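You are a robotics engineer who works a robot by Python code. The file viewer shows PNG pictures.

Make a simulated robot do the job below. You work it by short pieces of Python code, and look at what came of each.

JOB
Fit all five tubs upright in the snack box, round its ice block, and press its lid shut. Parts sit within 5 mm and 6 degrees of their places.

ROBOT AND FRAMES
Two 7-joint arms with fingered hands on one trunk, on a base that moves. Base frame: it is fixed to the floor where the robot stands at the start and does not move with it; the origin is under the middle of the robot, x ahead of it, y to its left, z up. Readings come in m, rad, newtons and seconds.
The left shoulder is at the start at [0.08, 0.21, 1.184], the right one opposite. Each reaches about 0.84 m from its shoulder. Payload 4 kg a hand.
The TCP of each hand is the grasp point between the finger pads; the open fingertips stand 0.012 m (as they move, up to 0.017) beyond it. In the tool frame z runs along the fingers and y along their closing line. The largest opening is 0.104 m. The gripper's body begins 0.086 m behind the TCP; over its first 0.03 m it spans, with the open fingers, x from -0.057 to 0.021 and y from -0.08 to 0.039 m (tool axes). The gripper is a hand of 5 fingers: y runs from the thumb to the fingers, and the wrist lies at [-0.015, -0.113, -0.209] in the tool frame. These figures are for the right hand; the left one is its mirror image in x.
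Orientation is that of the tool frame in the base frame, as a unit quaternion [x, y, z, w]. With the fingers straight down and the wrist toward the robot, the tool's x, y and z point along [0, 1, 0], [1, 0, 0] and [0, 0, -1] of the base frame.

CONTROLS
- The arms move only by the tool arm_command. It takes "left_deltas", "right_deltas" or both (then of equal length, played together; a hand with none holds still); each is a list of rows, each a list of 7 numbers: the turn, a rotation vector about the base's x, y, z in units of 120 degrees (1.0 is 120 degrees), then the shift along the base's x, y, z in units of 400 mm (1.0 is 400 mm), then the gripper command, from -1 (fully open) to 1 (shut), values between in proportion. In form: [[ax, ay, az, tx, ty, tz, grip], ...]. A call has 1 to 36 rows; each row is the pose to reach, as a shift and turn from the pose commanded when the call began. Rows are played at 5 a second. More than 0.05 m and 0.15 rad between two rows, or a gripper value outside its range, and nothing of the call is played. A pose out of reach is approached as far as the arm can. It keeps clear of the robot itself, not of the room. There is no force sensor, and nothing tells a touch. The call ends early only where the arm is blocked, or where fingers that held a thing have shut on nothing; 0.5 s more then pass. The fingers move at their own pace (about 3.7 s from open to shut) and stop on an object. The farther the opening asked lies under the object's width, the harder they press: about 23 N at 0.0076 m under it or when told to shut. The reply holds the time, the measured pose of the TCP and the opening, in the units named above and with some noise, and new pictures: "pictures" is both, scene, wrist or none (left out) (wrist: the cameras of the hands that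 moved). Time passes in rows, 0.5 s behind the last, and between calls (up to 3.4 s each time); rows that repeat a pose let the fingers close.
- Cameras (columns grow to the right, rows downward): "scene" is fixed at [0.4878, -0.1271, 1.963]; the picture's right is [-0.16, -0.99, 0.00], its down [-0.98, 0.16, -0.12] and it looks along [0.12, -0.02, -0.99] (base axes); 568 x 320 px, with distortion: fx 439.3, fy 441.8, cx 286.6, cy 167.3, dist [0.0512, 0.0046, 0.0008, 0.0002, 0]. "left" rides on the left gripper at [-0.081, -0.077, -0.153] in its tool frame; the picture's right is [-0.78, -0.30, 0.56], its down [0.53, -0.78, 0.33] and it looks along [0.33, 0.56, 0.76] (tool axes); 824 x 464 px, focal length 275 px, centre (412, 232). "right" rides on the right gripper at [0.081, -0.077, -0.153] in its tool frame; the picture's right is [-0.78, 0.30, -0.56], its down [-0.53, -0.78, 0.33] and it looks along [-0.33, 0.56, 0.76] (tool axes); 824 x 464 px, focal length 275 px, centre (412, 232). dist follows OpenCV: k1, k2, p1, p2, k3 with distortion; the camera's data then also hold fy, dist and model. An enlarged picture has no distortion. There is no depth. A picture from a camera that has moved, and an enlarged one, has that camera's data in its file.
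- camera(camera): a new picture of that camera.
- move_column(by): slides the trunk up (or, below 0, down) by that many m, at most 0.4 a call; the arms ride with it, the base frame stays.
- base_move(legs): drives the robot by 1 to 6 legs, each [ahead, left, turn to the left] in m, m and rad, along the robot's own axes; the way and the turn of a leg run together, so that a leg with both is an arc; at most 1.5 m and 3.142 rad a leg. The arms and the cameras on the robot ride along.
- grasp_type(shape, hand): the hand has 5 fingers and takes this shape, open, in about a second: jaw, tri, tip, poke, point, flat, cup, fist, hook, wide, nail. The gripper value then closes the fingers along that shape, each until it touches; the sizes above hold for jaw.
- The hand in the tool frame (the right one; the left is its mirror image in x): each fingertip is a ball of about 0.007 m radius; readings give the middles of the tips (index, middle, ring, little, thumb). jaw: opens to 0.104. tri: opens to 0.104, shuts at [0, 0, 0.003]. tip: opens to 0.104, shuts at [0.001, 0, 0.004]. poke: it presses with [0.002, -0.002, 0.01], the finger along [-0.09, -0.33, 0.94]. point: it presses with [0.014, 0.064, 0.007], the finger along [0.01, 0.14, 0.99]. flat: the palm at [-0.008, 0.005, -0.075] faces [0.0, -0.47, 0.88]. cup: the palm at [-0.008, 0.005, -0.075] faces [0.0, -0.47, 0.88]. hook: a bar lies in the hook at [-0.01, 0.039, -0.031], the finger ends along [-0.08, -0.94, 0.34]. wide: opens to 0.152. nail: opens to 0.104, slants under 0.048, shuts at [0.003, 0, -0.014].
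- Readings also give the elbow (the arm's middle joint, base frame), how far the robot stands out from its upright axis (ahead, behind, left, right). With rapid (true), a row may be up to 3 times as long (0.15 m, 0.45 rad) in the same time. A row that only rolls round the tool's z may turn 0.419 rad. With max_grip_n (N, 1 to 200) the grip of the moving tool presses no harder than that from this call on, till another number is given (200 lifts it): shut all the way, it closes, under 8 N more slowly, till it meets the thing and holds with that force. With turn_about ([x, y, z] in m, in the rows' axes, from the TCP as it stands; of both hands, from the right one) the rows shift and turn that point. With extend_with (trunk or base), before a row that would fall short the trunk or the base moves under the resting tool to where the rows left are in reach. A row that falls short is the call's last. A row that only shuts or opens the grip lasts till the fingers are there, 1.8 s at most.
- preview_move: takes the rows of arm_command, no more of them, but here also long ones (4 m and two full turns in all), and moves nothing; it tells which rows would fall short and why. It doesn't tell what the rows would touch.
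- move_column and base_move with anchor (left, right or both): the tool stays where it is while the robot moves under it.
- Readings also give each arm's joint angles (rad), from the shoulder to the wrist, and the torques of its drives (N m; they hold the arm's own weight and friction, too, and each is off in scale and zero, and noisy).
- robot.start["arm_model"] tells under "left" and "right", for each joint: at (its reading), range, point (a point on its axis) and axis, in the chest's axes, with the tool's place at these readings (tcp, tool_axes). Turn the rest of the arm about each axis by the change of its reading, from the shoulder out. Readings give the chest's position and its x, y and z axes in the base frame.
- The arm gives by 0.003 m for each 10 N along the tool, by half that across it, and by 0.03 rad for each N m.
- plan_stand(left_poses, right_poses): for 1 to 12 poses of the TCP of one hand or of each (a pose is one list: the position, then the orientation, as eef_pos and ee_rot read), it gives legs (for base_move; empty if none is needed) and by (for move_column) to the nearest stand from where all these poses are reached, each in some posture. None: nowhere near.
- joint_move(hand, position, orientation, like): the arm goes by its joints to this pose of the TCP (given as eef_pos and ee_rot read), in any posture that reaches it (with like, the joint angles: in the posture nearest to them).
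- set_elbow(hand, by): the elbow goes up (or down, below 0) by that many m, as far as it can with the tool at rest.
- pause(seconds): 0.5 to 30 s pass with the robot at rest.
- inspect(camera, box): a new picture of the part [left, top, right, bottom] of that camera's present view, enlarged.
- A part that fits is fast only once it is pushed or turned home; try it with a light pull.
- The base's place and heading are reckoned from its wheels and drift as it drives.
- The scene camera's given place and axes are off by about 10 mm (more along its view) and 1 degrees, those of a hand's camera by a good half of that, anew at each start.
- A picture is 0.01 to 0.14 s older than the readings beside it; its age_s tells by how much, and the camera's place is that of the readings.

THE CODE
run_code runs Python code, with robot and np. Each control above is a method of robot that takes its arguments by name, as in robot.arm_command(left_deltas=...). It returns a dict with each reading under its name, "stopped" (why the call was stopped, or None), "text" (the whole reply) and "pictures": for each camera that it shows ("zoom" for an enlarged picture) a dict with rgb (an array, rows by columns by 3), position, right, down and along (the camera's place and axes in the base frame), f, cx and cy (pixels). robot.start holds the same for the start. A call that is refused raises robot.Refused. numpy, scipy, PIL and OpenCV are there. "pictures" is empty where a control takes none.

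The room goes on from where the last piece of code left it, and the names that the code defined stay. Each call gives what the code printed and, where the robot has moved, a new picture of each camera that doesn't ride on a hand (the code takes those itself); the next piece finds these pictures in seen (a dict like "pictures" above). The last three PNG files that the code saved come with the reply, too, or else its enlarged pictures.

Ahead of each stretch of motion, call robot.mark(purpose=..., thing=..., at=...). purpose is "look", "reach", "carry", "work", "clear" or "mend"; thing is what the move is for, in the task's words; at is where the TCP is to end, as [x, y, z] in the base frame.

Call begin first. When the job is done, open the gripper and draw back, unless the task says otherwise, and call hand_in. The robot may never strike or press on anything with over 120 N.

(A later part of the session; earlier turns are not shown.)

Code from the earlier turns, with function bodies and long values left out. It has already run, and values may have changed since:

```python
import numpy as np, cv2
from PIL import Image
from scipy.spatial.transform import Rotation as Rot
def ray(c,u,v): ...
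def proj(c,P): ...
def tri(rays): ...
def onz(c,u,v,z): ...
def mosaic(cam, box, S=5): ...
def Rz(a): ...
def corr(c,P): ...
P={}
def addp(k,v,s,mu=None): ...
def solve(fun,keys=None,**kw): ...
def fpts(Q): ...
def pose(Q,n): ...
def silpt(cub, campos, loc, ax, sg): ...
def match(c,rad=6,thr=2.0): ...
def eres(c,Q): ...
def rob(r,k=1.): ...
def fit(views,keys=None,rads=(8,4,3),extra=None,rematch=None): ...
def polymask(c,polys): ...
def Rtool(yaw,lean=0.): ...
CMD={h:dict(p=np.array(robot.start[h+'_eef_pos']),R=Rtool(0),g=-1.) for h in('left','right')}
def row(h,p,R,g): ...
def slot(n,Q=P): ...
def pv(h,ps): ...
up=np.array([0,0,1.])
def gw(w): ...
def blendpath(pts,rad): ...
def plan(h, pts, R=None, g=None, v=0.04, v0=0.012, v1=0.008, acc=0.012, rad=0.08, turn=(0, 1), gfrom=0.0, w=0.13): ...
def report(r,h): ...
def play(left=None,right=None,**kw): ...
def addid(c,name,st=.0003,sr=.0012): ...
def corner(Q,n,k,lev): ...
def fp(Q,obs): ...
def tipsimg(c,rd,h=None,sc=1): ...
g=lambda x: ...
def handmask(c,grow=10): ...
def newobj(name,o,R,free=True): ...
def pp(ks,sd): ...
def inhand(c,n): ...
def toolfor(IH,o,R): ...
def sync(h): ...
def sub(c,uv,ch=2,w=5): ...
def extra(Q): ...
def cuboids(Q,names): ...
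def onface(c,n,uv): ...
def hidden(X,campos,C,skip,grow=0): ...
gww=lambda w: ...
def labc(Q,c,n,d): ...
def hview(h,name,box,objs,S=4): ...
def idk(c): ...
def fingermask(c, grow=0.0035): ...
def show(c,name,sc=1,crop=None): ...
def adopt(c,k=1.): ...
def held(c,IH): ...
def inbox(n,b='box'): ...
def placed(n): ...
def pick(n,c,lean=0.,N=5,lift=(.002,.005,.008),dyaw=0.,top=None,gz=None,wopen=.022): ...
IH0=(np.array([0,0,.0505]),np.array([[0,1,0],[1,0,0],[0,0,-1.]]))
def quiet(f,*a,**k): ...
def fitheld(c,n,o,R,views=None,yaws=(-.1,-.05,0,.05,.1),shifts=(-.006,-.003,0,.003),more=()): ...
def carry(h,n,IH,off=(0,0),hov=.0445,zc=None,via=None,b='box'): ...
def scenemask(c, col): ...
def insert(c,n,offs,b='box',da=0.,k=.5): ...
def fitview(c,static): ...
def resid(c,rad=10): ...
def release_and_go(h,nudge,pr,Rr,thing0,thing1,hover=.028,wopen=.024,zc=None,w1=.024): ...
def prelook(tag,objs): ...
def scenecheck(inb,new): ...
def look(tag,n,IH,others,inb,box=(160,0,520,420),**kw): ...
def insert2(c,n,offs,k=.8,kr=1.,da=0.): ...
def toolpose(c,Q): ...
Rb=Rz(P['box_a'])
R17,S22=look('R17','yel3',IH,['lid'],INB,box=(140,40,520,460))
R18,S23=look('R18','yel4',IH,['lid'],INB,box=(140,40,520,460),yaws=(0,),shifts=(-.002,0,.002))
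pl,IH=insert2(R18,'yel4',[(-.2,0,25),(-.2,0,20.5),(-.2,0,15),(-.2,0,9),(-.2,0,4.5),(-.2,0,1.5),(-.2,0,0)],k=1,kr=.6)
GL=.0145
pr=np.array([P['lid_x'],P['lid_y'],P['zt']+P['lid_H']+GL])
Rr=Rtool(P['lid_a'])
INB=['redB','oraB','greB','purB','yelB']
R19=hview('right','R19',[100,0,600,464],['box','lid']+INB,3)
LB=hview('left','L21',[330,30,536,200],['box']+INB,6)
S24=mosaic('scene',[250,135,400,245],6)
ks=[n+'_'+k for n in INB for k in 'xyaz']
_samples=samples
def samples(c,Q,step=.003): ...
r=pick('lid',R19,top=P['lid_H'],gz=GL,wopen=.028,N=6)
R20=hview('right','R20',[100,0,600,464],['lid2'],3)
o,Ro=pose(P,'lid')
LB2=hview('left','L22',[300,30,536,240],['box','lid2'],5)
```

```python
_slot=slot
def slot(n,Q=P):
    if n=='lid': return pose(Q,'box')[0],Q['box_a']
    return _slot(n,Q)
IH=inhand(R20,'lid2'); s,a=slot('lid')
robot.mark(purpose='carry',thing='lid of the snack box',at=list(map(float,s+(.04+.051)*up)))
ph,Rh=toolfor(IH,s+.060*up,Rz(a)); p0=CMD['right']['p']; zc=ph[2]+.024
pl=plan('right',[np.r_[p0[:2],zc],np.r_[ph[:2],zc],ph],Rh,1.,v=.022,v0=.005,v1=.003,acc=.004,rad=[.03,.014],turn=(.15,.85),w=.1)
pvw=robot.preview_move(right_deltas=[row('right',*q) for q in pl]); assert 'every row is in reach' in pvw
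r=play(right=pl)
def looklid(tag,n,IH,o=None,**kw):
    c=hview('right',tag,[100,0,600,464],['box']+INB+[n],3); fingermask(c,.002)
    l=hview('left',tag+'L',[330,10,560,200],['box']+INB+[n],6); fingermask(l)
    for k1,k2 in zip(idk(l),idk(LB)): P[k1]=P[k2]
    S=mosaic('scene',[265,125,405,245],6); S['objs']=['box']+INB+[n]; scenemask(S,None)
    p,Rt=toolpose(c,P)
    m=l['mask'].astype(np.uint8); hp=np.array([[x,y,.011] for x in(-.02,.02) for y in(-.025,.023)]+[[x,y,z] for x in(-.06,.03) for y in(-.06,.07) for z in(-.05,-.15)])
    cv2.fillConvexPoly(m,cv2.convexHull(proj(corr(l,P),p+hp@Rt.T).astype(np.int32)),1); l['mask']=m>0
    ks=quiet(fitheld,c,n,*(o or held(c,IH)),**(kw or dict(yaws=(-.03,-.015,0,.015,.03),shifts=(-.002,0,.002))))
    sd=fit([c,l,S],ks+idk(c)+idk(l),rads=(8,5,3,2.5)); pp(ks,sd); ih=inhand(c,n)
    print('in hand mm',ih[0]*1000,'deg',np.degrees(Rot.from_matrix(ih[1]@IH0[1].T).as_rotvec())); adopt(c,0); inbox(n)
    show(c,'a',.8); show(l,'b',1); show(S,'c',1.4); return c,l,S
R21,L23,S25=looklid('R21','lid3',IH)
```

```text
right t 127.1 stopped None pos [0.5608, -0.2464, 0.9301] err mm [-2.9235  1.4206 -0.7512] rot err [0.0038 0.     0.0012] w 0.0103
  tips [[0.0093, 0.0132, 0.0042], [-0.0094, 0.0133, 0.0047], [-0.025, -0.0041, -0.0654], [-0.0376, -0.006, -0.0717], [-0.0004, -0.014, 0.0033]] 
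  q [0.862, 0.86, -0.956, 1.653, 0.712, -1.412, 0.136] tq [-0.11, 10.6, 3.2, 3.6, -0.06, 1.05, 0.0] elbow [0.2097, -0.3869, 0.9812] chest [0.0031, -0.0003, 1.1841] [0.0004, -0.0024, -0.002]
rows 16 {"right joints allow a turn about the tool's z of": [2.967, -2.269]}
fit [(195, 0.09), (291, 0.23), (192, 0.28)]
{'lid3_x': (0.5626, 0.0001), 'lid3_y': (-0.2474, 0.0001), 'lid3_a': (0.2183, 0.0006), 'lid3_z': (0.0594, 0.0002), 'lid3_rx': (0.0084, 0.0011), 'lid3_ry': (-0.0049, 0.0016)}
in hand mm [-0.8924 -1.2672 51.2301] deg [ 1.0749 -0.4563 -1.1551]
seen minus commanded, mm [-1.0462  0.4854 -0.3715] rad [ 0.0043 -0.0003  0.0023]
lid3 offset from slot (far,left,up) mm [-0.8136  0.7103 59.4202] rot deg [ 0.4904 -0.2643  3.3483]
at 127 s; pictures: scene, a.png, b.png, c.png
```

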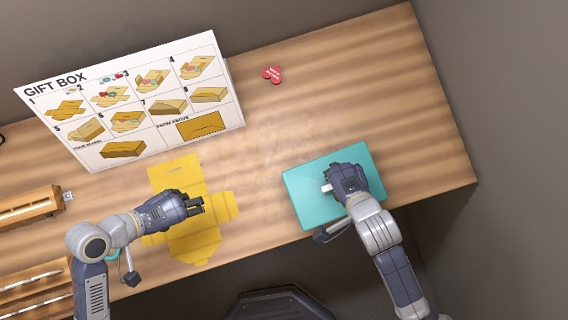

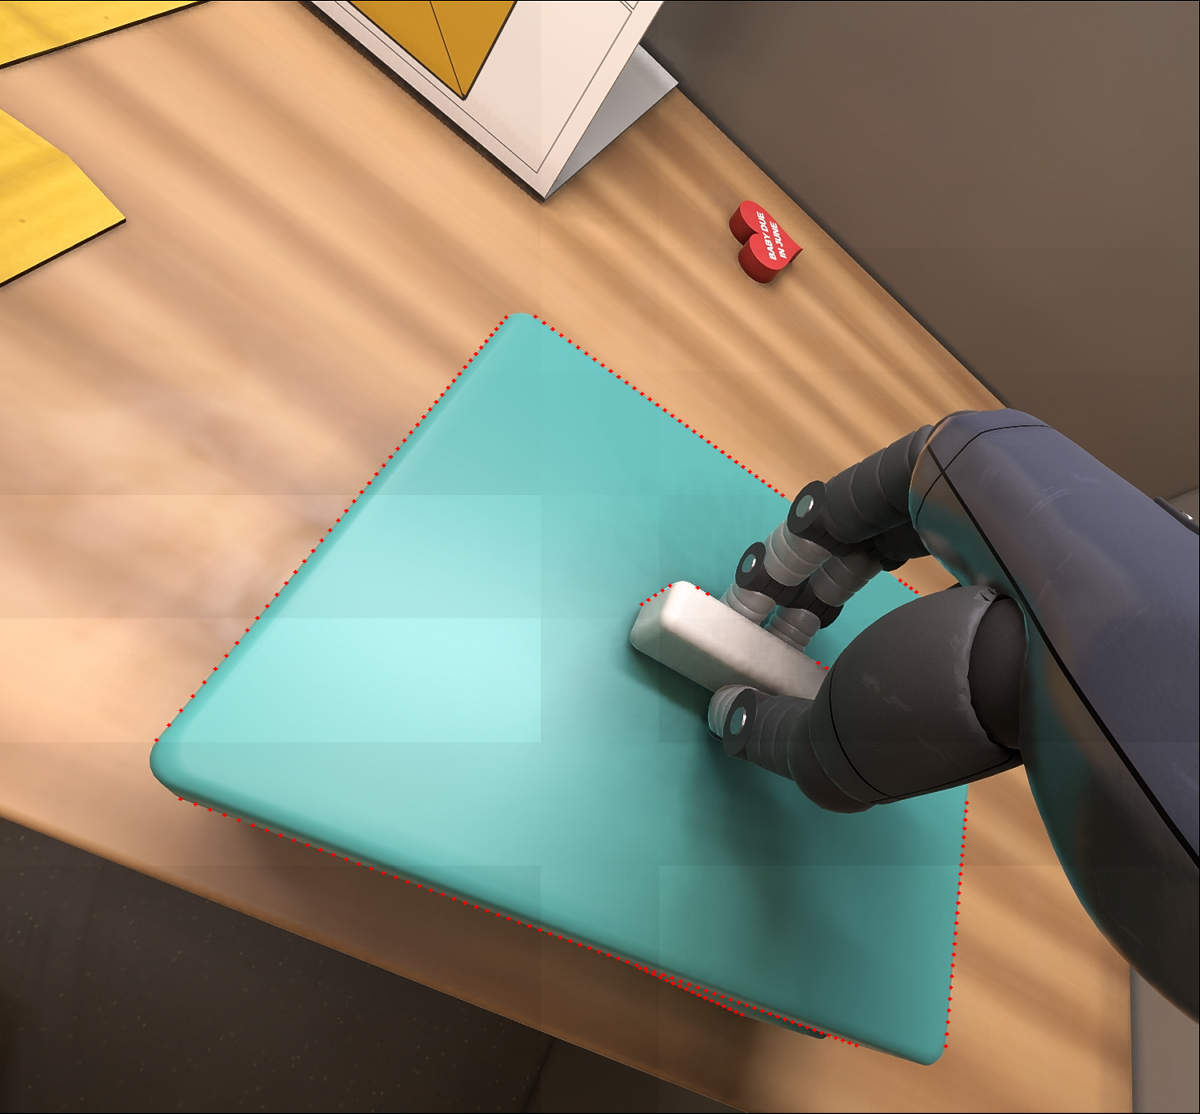

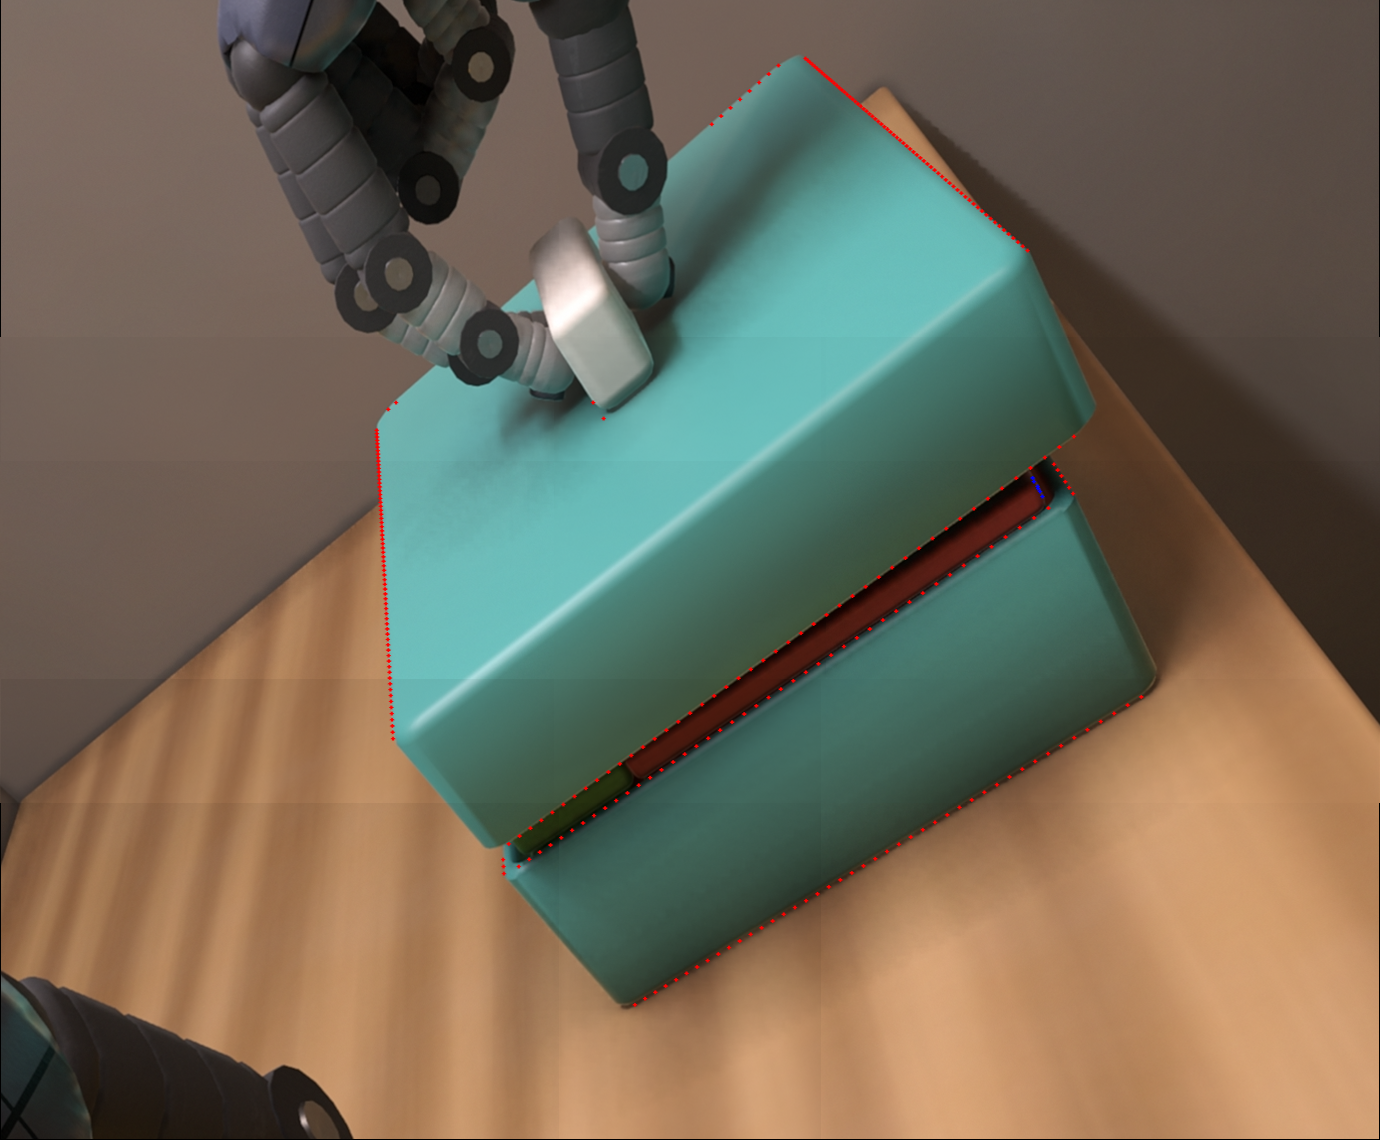

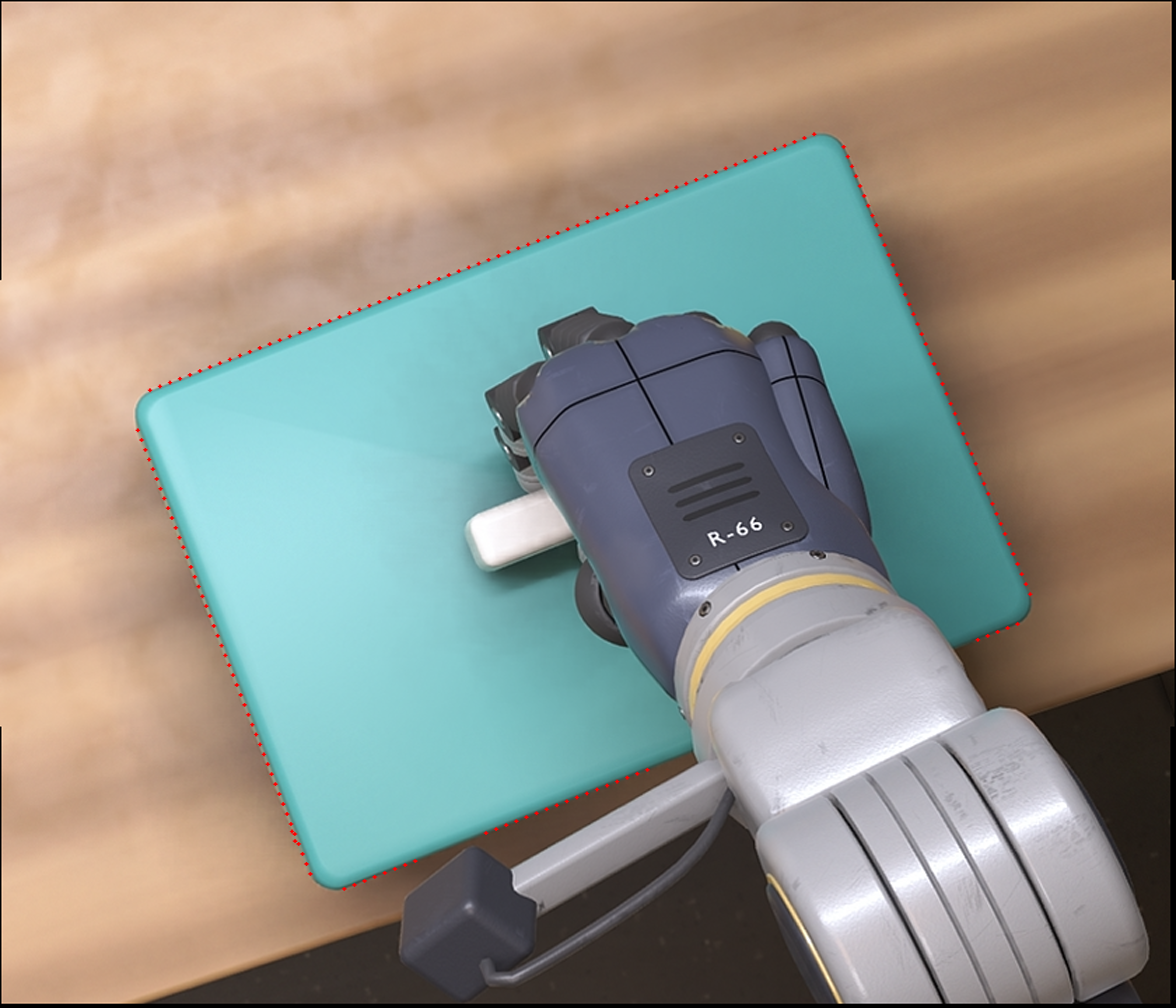

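```python
import inspect as _i
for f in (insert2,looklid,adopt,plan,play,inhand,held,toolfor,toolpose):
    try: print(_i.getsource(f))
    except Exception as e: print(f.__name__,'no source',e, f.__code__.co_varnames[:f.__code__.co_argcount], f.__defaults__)
print(CMD['right'])
R22,L24,S26=looklid('R22','lid4',IH)
```

```text
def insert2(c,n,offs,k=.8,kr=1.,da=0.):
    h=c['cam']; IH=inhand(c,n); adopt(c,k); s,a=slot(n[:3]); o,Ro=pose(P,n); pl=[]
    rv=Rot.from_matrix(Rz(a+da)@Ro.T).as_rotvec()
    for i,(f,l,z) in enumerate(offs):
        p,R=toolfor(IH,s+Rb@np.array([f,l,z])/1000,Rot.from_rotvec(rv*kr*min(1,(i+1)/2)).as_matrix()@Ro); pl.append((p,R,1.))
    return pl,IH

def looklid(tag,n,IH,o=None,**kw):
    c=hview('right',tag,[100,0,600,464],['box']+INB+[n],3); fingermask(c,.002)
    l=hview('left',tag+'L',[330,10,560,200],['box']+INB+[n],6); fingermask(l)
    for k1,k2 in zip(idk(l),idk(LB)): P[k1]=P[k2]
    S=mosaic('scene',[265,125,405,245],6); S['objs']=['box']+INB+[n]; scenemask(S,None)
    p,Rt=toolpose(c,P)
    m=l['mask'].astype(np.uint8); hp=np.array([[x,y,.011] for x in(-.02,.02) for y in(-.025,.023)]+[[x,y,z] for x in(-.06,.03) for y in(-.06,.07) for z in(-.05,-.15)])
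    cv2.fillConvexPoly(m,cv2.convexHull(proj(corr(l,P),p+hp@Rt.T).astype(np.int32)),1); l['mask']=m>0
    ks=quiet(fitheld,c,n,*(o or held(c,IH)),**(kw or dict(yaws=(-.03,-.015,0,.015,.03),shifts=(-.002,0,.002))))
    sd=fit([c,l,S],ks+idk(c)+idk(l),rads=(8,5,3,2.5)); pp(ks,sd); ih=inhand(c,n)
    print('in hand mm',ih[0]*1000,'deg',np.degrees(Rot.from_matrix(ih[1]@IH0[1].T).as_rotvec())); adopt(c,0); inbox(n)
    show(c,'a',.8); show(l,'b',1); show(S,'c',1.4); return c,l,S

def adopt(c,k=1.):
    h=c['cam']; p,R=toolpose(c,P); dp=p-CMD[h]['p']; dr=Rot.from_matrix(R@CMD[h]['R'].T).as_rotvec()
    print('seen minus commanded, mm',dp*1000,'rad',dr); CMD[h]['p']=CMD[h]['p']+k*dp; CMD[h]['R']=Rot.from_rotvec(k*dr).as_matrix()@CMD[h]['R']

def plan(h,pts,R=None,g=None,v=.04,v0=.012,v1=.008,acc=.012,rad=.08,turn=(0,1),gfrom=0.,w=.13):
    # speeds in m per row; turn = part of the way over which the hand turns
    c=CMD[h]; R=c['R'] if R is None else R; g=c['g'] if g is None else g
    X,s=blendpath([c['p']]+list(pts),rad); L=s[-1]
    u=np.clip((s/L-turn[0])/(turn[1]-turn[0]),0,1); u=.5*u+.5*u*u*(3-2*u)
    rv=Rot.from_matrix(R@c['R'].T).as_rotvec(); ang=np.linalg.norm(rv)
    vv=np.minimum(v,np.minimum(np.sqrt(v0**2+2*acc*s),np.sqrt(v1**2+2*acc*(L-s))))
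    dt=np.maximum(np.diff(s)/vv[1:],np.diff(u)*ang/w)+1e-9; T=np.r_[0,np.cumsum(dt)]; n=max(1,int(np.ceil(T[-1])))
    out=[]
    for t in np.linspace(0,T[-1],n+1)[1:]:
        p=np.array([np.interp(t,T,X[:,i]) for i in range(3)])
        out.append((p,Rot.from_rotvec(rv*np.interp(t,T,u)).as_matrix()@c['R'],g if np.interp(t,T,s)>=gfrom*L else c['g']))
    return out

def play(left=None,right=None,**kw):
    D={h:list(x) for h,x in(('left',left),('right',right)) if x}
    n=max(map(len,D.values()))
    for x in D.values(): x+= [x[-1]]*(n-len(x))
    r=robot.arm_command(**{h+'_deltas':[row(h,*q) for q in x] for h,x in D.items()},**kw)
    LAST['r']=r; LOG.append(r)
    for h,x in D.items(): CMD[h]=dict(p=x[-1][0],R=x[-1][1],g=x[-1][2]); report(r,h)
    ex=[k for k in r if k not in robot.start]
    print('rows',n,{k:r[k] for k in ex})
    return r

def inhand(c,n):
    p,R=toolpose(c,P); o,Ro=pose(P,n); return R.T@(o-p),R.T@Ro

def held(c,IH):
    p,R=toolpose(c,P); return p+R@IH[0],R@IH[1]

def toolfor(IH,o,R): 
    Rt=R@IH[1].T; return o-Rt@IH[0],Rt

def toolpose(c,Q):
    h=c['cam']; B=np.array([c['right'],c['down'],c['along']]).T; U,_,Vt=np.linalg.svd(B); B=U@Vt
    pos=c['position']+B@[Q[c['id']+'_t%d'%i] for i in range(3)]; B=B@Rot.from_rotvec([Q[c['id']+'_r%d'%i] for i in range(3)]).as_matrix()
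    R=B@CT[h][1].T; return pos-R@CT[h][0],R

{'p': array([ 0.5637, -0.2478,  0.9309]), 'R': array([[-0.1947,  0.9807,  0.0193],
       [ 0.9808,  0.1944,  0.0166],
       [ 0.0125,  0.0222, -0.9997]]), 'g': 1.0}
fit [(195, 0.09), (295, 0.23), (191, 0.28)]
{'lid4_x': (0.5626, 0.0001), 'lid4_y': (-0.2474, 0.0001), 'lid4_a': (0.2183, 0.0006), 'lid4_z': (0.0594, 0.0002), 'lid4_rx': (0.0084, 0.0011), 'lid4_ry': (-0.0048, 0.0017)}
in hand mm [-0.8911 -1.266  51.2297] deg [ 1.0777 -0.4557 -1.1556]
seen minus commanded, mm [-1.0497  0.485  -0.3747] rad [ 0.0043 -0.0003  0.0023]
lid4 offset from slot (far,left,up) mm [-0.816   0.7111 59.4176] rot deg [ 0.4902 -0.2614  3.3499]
at 127 s; pictures: a.png, b.png, c.png
```

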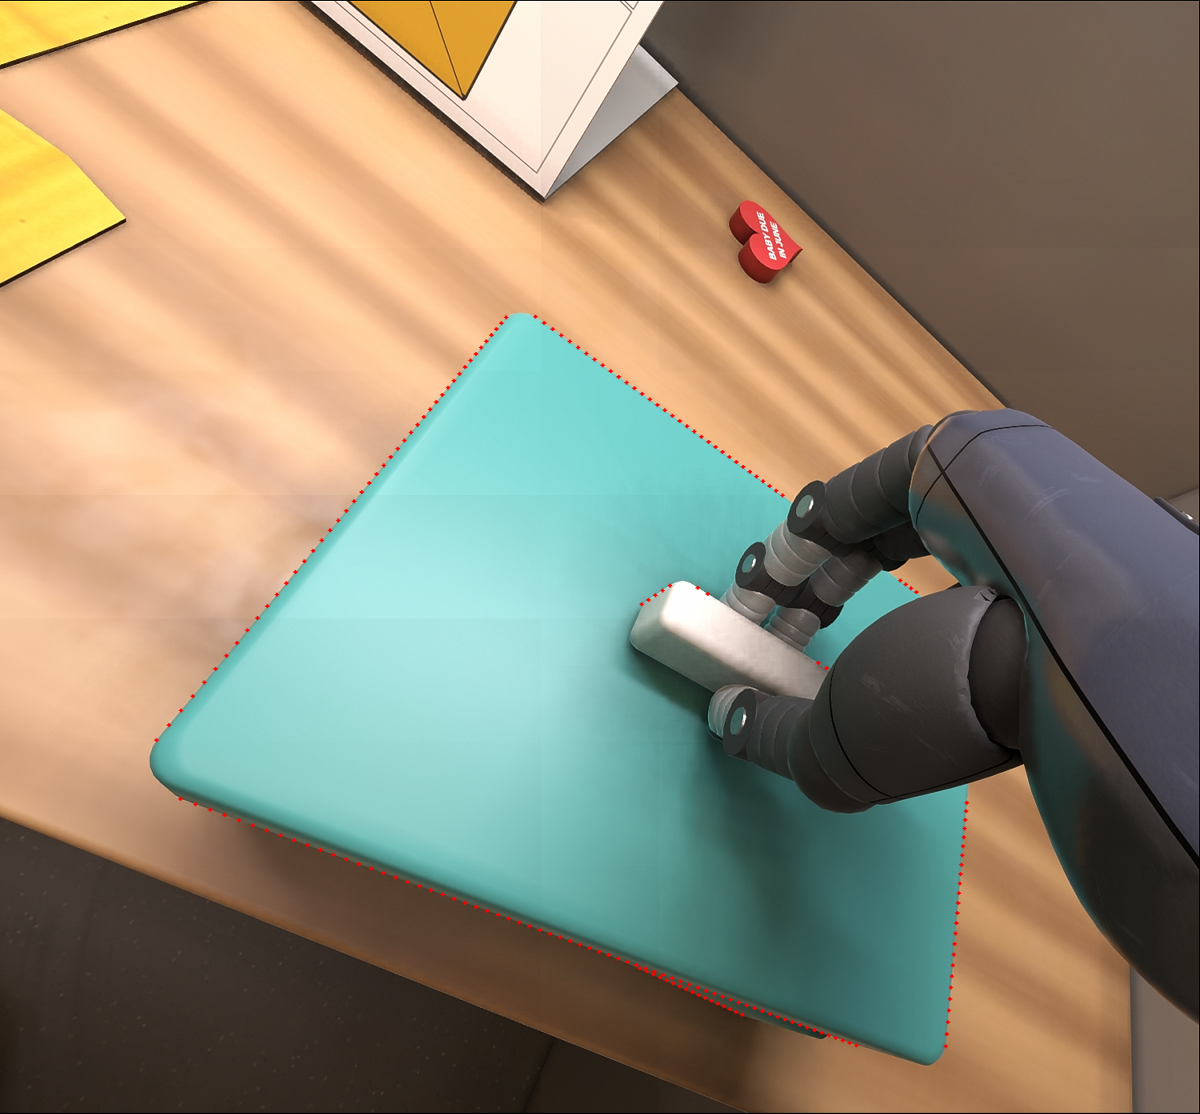

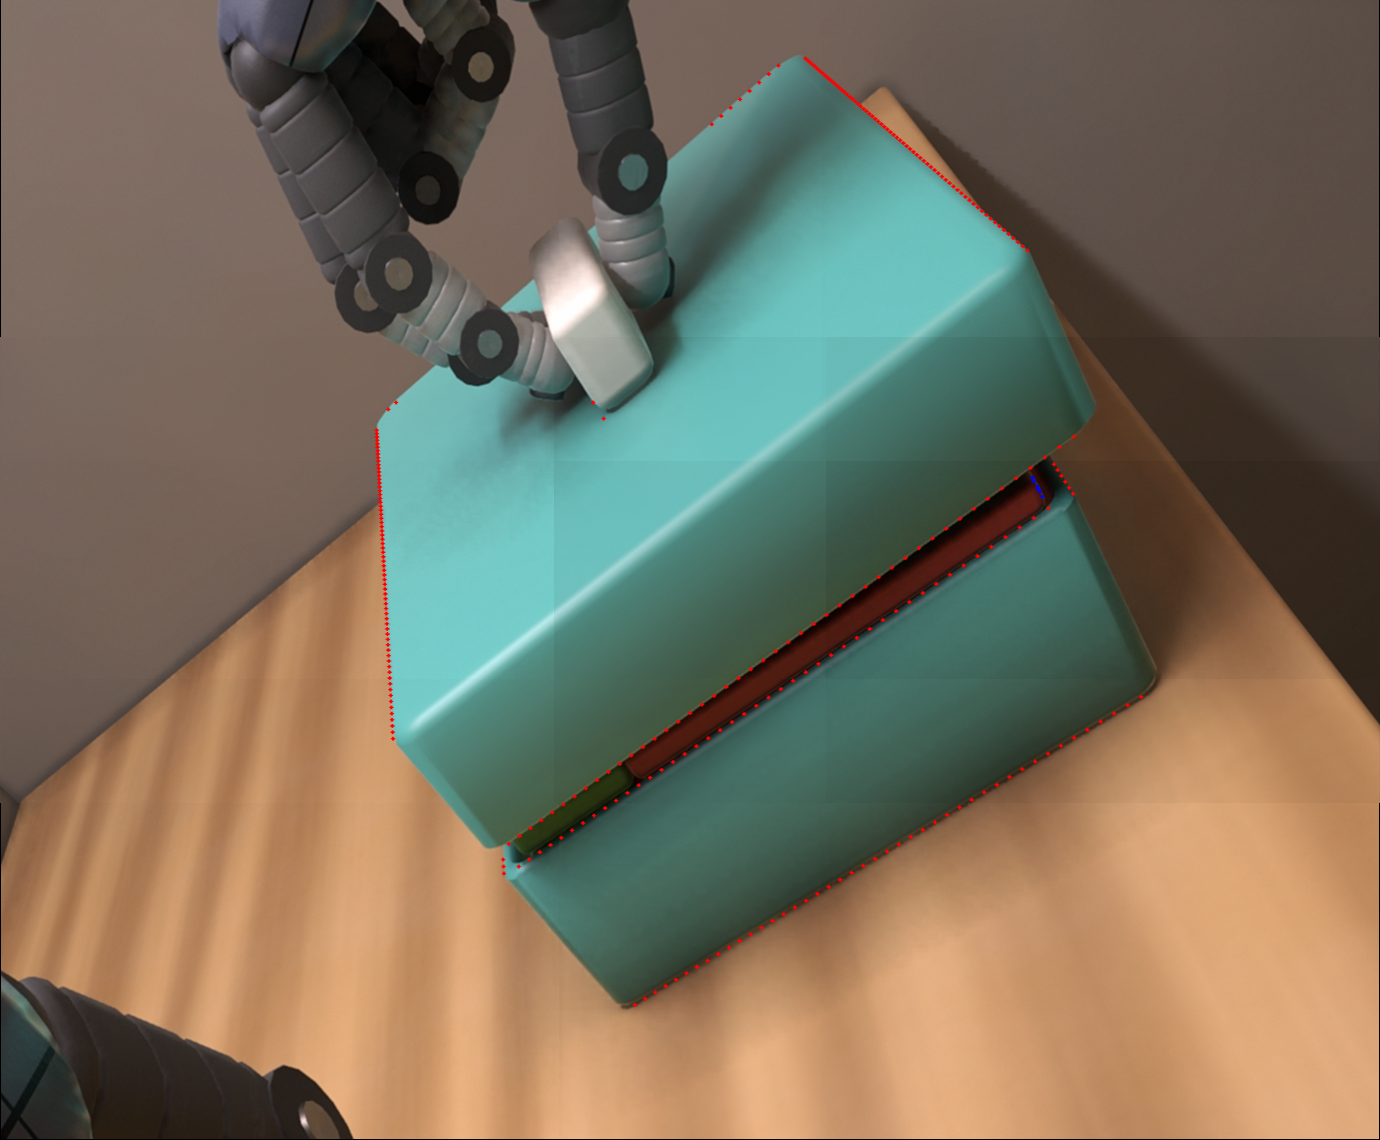

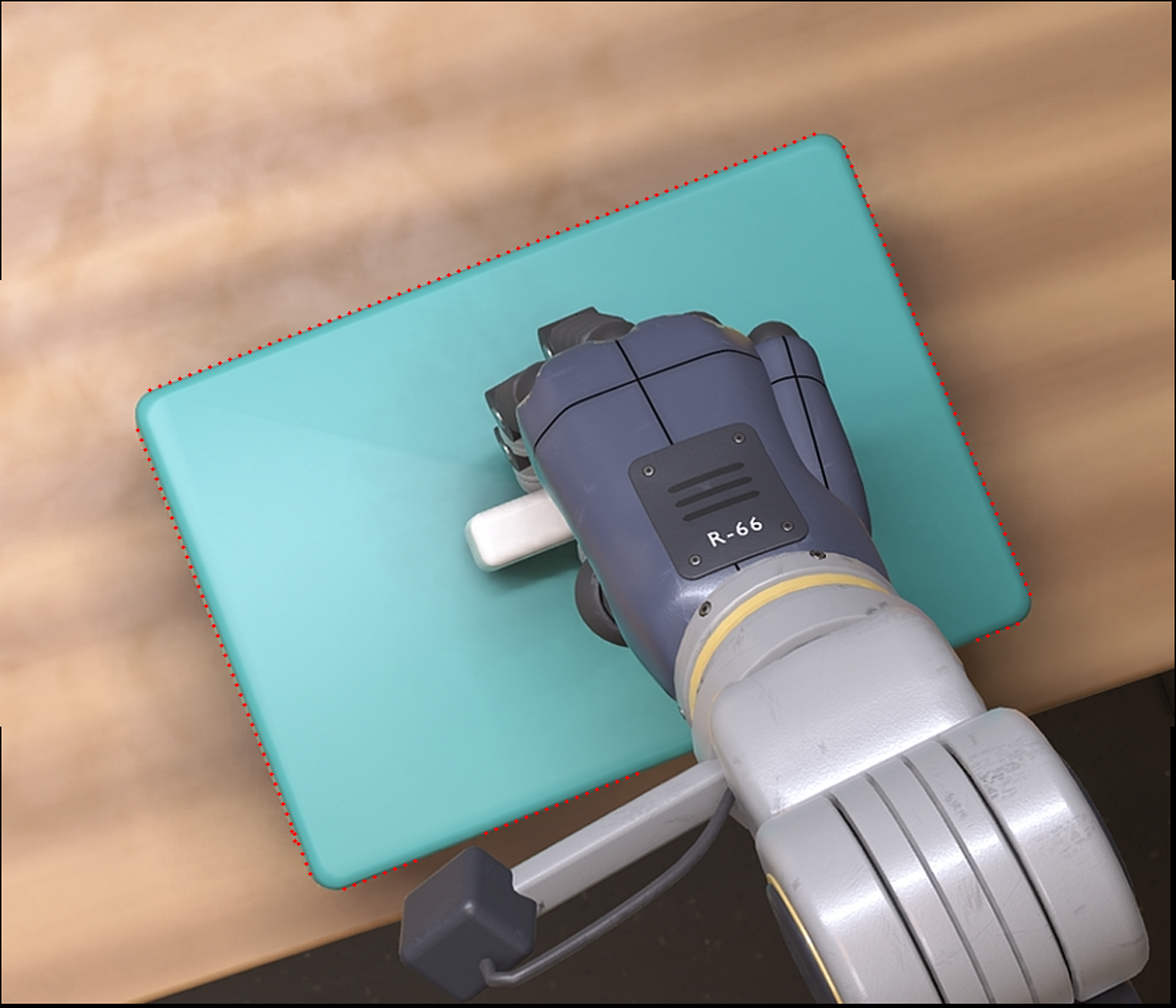

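```python
def insert3(c,n,offs,us,k=1.,da=0.):
    h=c['cam']; IH=inhand(c,n); adopt(c,k); s,a=slot(n[:3]); o,Ro=pose(P,n); pl=[]
    rv=Rot.from_matrix(Rz(a+da)@Ro.T).as_rotvec()
    for (f,l,z),u in zip(offs,us):
        p,R=toolfor(IH,s+Rb@np.array([f,l,z])/1000,Rot.from_rotvec(rv*u).as_matrix()@Ro); pl.append((p,R,1.))
    return pl,IH
pl,IH=insert3(R22,'lid4',[(-.5,.5,59),(-.2,.2,58),(0,0,56.5),(0,0,54.5),(0,0,53)],[.3,.7,.95,1,1])
robot.mark(purpose='carry',thing='lid',at=[float(x) for x in pl[-1][0]-up*.012])
r=play(right=pl)
R23,L25,S27=looklid('R23','lid5',IH)
```

```text
seen minus commanded, mm [-1.0497  0.485  -0.3747] rad [ 0.0043 -0.0003  0.0023]
right t 128.5 stopped None pos [0.5638, -0.2491, 0.9246] err mm [ 0.0298 -1.6538  0.5441] rot err [-0.0036 -0.0019 -0.0052] w 0.0094
  tips [[0.0093, 0.0132, 0.0042], [-0.0094, 0.0133, 0.0047], [-0.025, -0.0041, -0.0654], [-0.0376, -0.006, -0.0717], [-0.0004, -0.014, 0.0033]] 
  q [0.852, 0.843, -0.972, 1.662, 0.639, -1.414, 0.201] tq [-0.72, 10.32, 3.54, 3.52, -0.24, 1.06, 0.04] elbow [0.2094, -0.3852, 0.9776] chest [0.003, -0.0003, 1.1841] [0.0004, -0.0024, -0.002]
rows 5 {"right joints allow a turn about the tool's z of": [2.967, -2.269]}
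fit [(186, 0.06), (241, 0.17), (182, 0.09)]
{'lid5_x': (0.5639, 0.0001), 'lid5_y': (-0.2494, 0.0001), 'lid5_a': (0.1418, 0.0007), 'lid5_z': (0.0529, 0.0002), 'lid5_rx': (-0.0115, 0.0012), 'lid5_ry': (-0.018, 0.0017)}
in hand mm [-0.9502 -0.423  51.5158] deg [ 0.0708 -0.8091 -0.3364]
seen minus commanded, mm [-0.4995 -1.1847  0.2024] rad [-0.0053 -0.0013 -0.0036]
lid5 offset from slot (far,left,up) mm [ 0.1855 -1.4443 52.9356] rot deg [-0.6669 -1.0269 -1.0314]
at 129 s; pictures: scene, a.png, b.png, c.png
```

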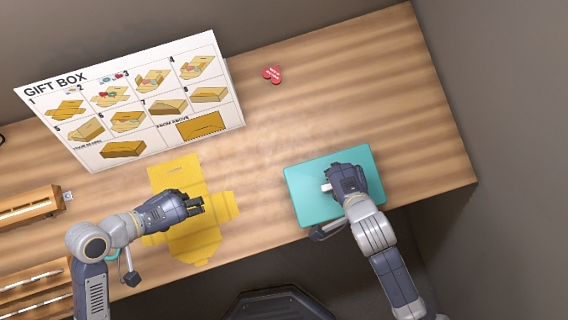

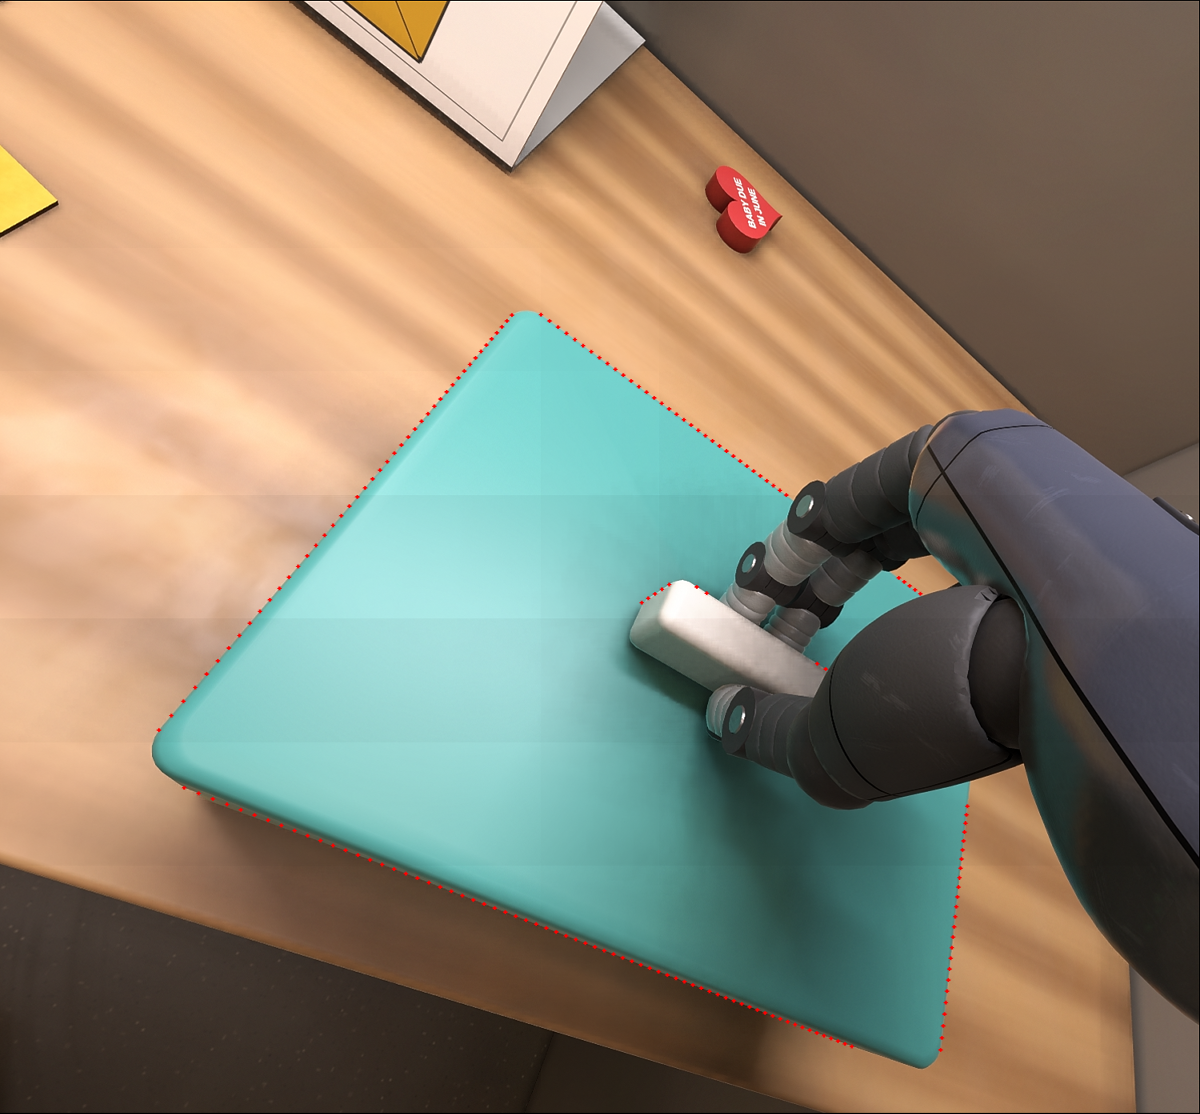

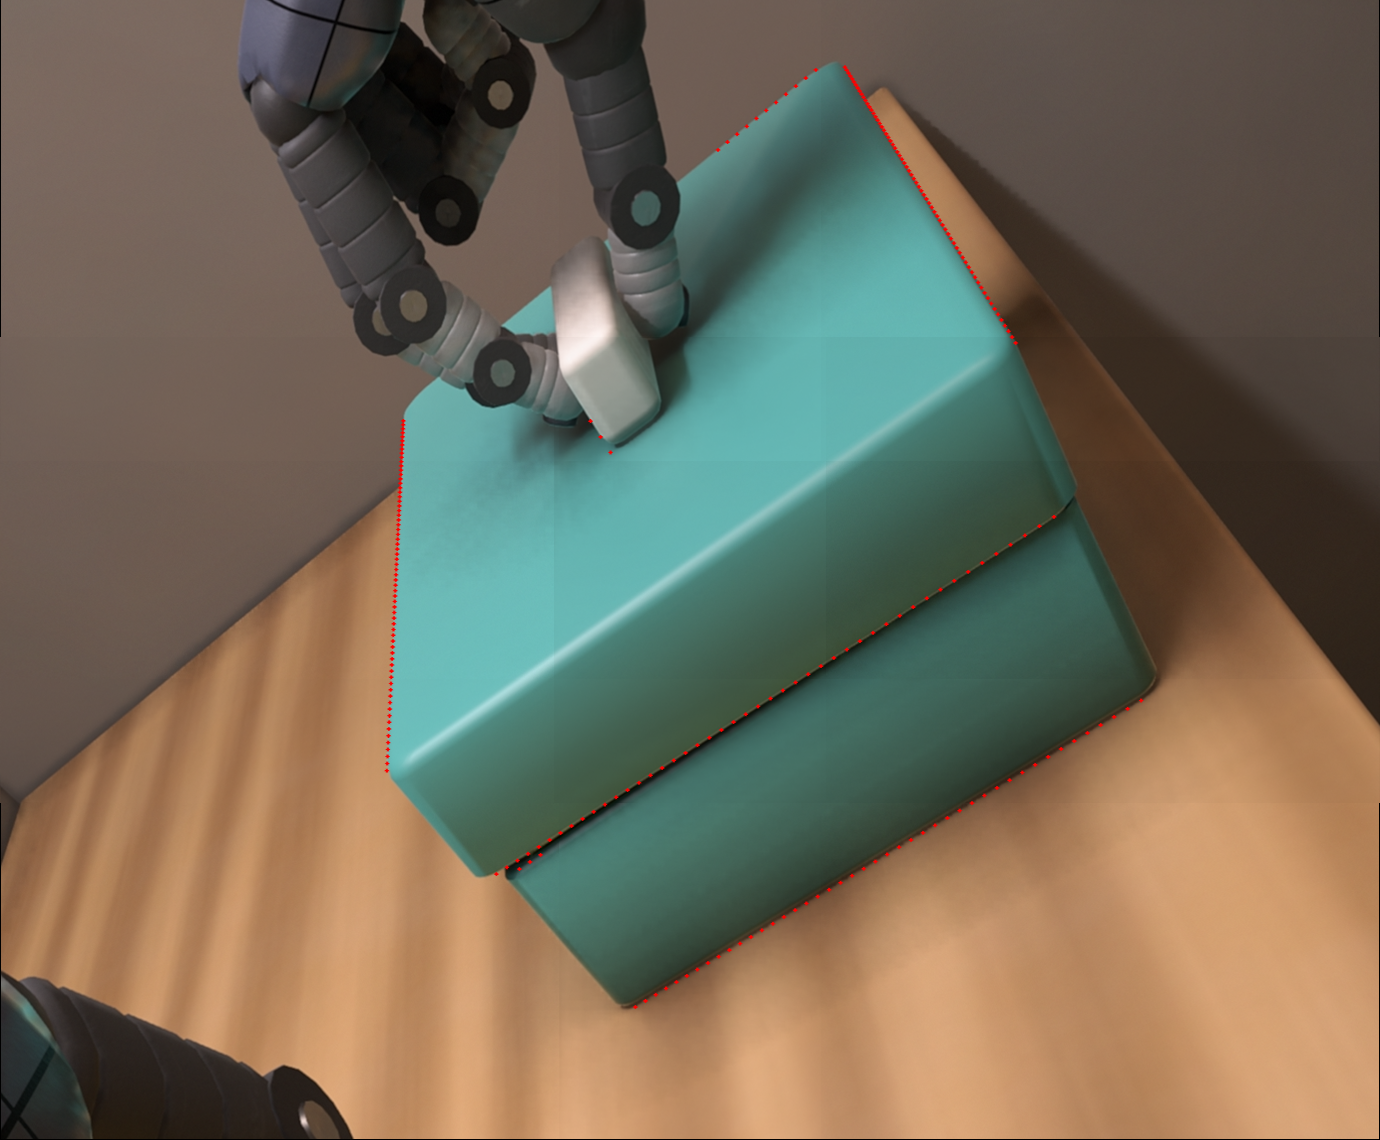

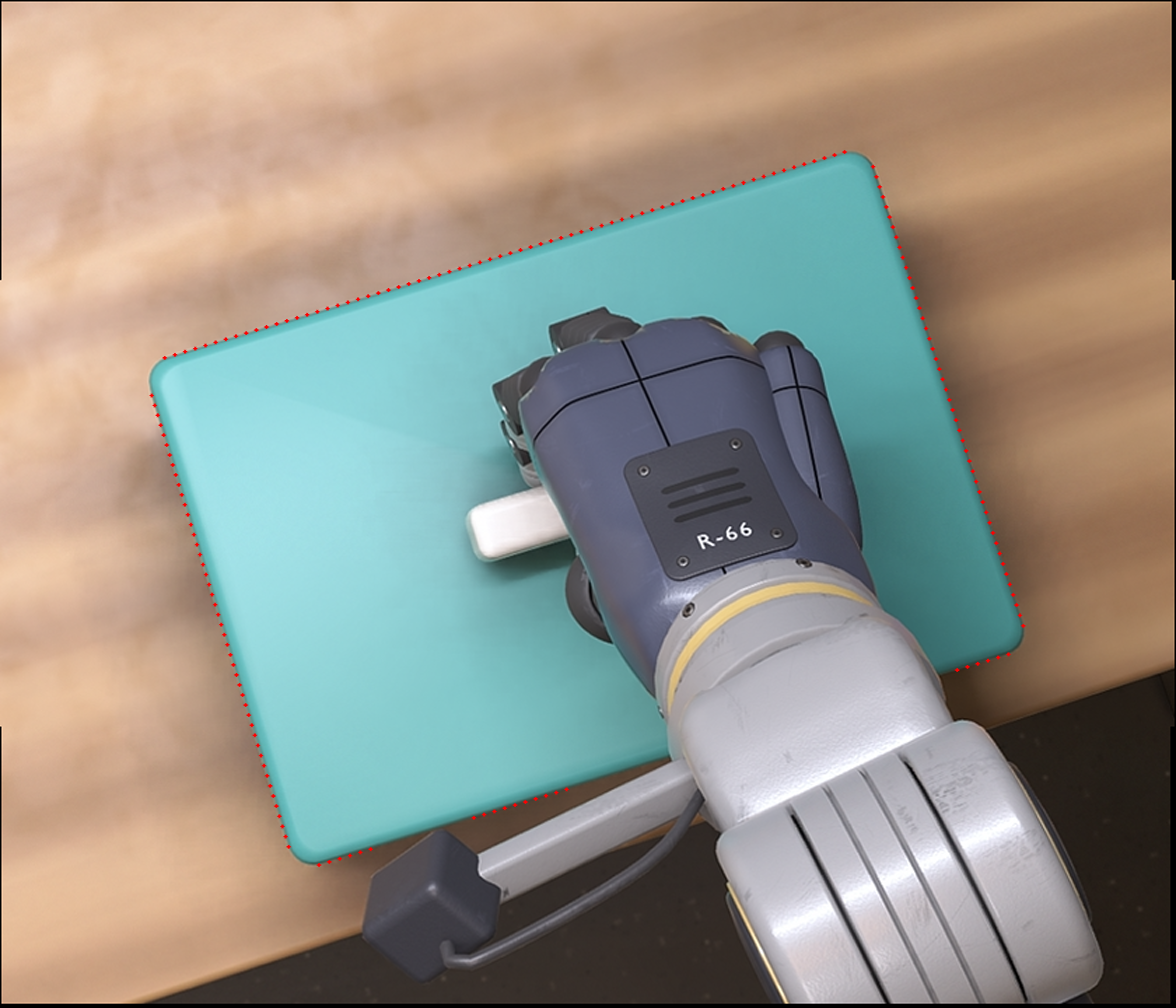

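```python
pl,IH=insert3(R23,'lid5',[(.1,-.6,52.8),(0,0,52.3),(0,0,51.3),(0,0,50),(0,0,48.5),(0,0,47)],[.45,.85,.85,.85,.85,.85],k=.85)
r=play(right=pl)
R24,L26,S28=looklid('R24','lid6',IH)
```

```text
seen minus commanded, mm [-0.4995 -1.1847  0.2024] rad [-0.0053 -0.0013 -0.0036]
right t 129.9 stopped None pos [0.5649, -0.2464, 0.9196] err mm [1.1944 1.2168 1.2692] rot err [-0.0027 -0.0015  0.0001] w 0.0116
  tips [[0.0075, 0.0126, 0.0025], [-0.0094, 0.0133, 0.0047], [-0.025, -0.0041, -0.0654], [-0.0376, -0.006, -0.0717], [0.0003, -0.0135, 0.0031]] 
  q [0.843, 0.846, -0.97, 1.639, 0.654, -1.412, 0.185] tq [-0.01, 10.01, 3.32, 3.9, 0.04, 0.89, -0.04] elbow [0.2115, -0.3855, 0.9777] chest [0.0031, -0.0003, 1.1841] [0.0004, -0.0024, -0.002]
rows 6 {"right joints allow a turn about the tool's z of": [2.967, -2.269]}
fit [(188, 0.08), (238, 0.14), (170, 0.06)]
{'lid6_x': (0.5631, 0.0001), 'lid6_y': (-0.2475, 0.0001), 'lid6_a': (0.1534, 0.0007), 'lid6_z': (0.0489, 0.0002), 'lid6_rx': (-0.0069, 0.0012), 'lid6_ry': (0.025, 0.0017)}
in hand mm [-0.9432 -1.6283 50.9804] deg [ 1.6506 -0.8983 -0.1562]
seen minus commanded, mm [0.7655 0.8334 1.3997] rad [-0.0036 -0.0005 -0.0007]
lid6 offset from slot (far,left,up) mm [-0.3253  0.5261 48.932 ] rot deg [-0.3914  1.4335 -0.3673]
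at 130 s; pictures: scene, a.png, b.png, c.png
```

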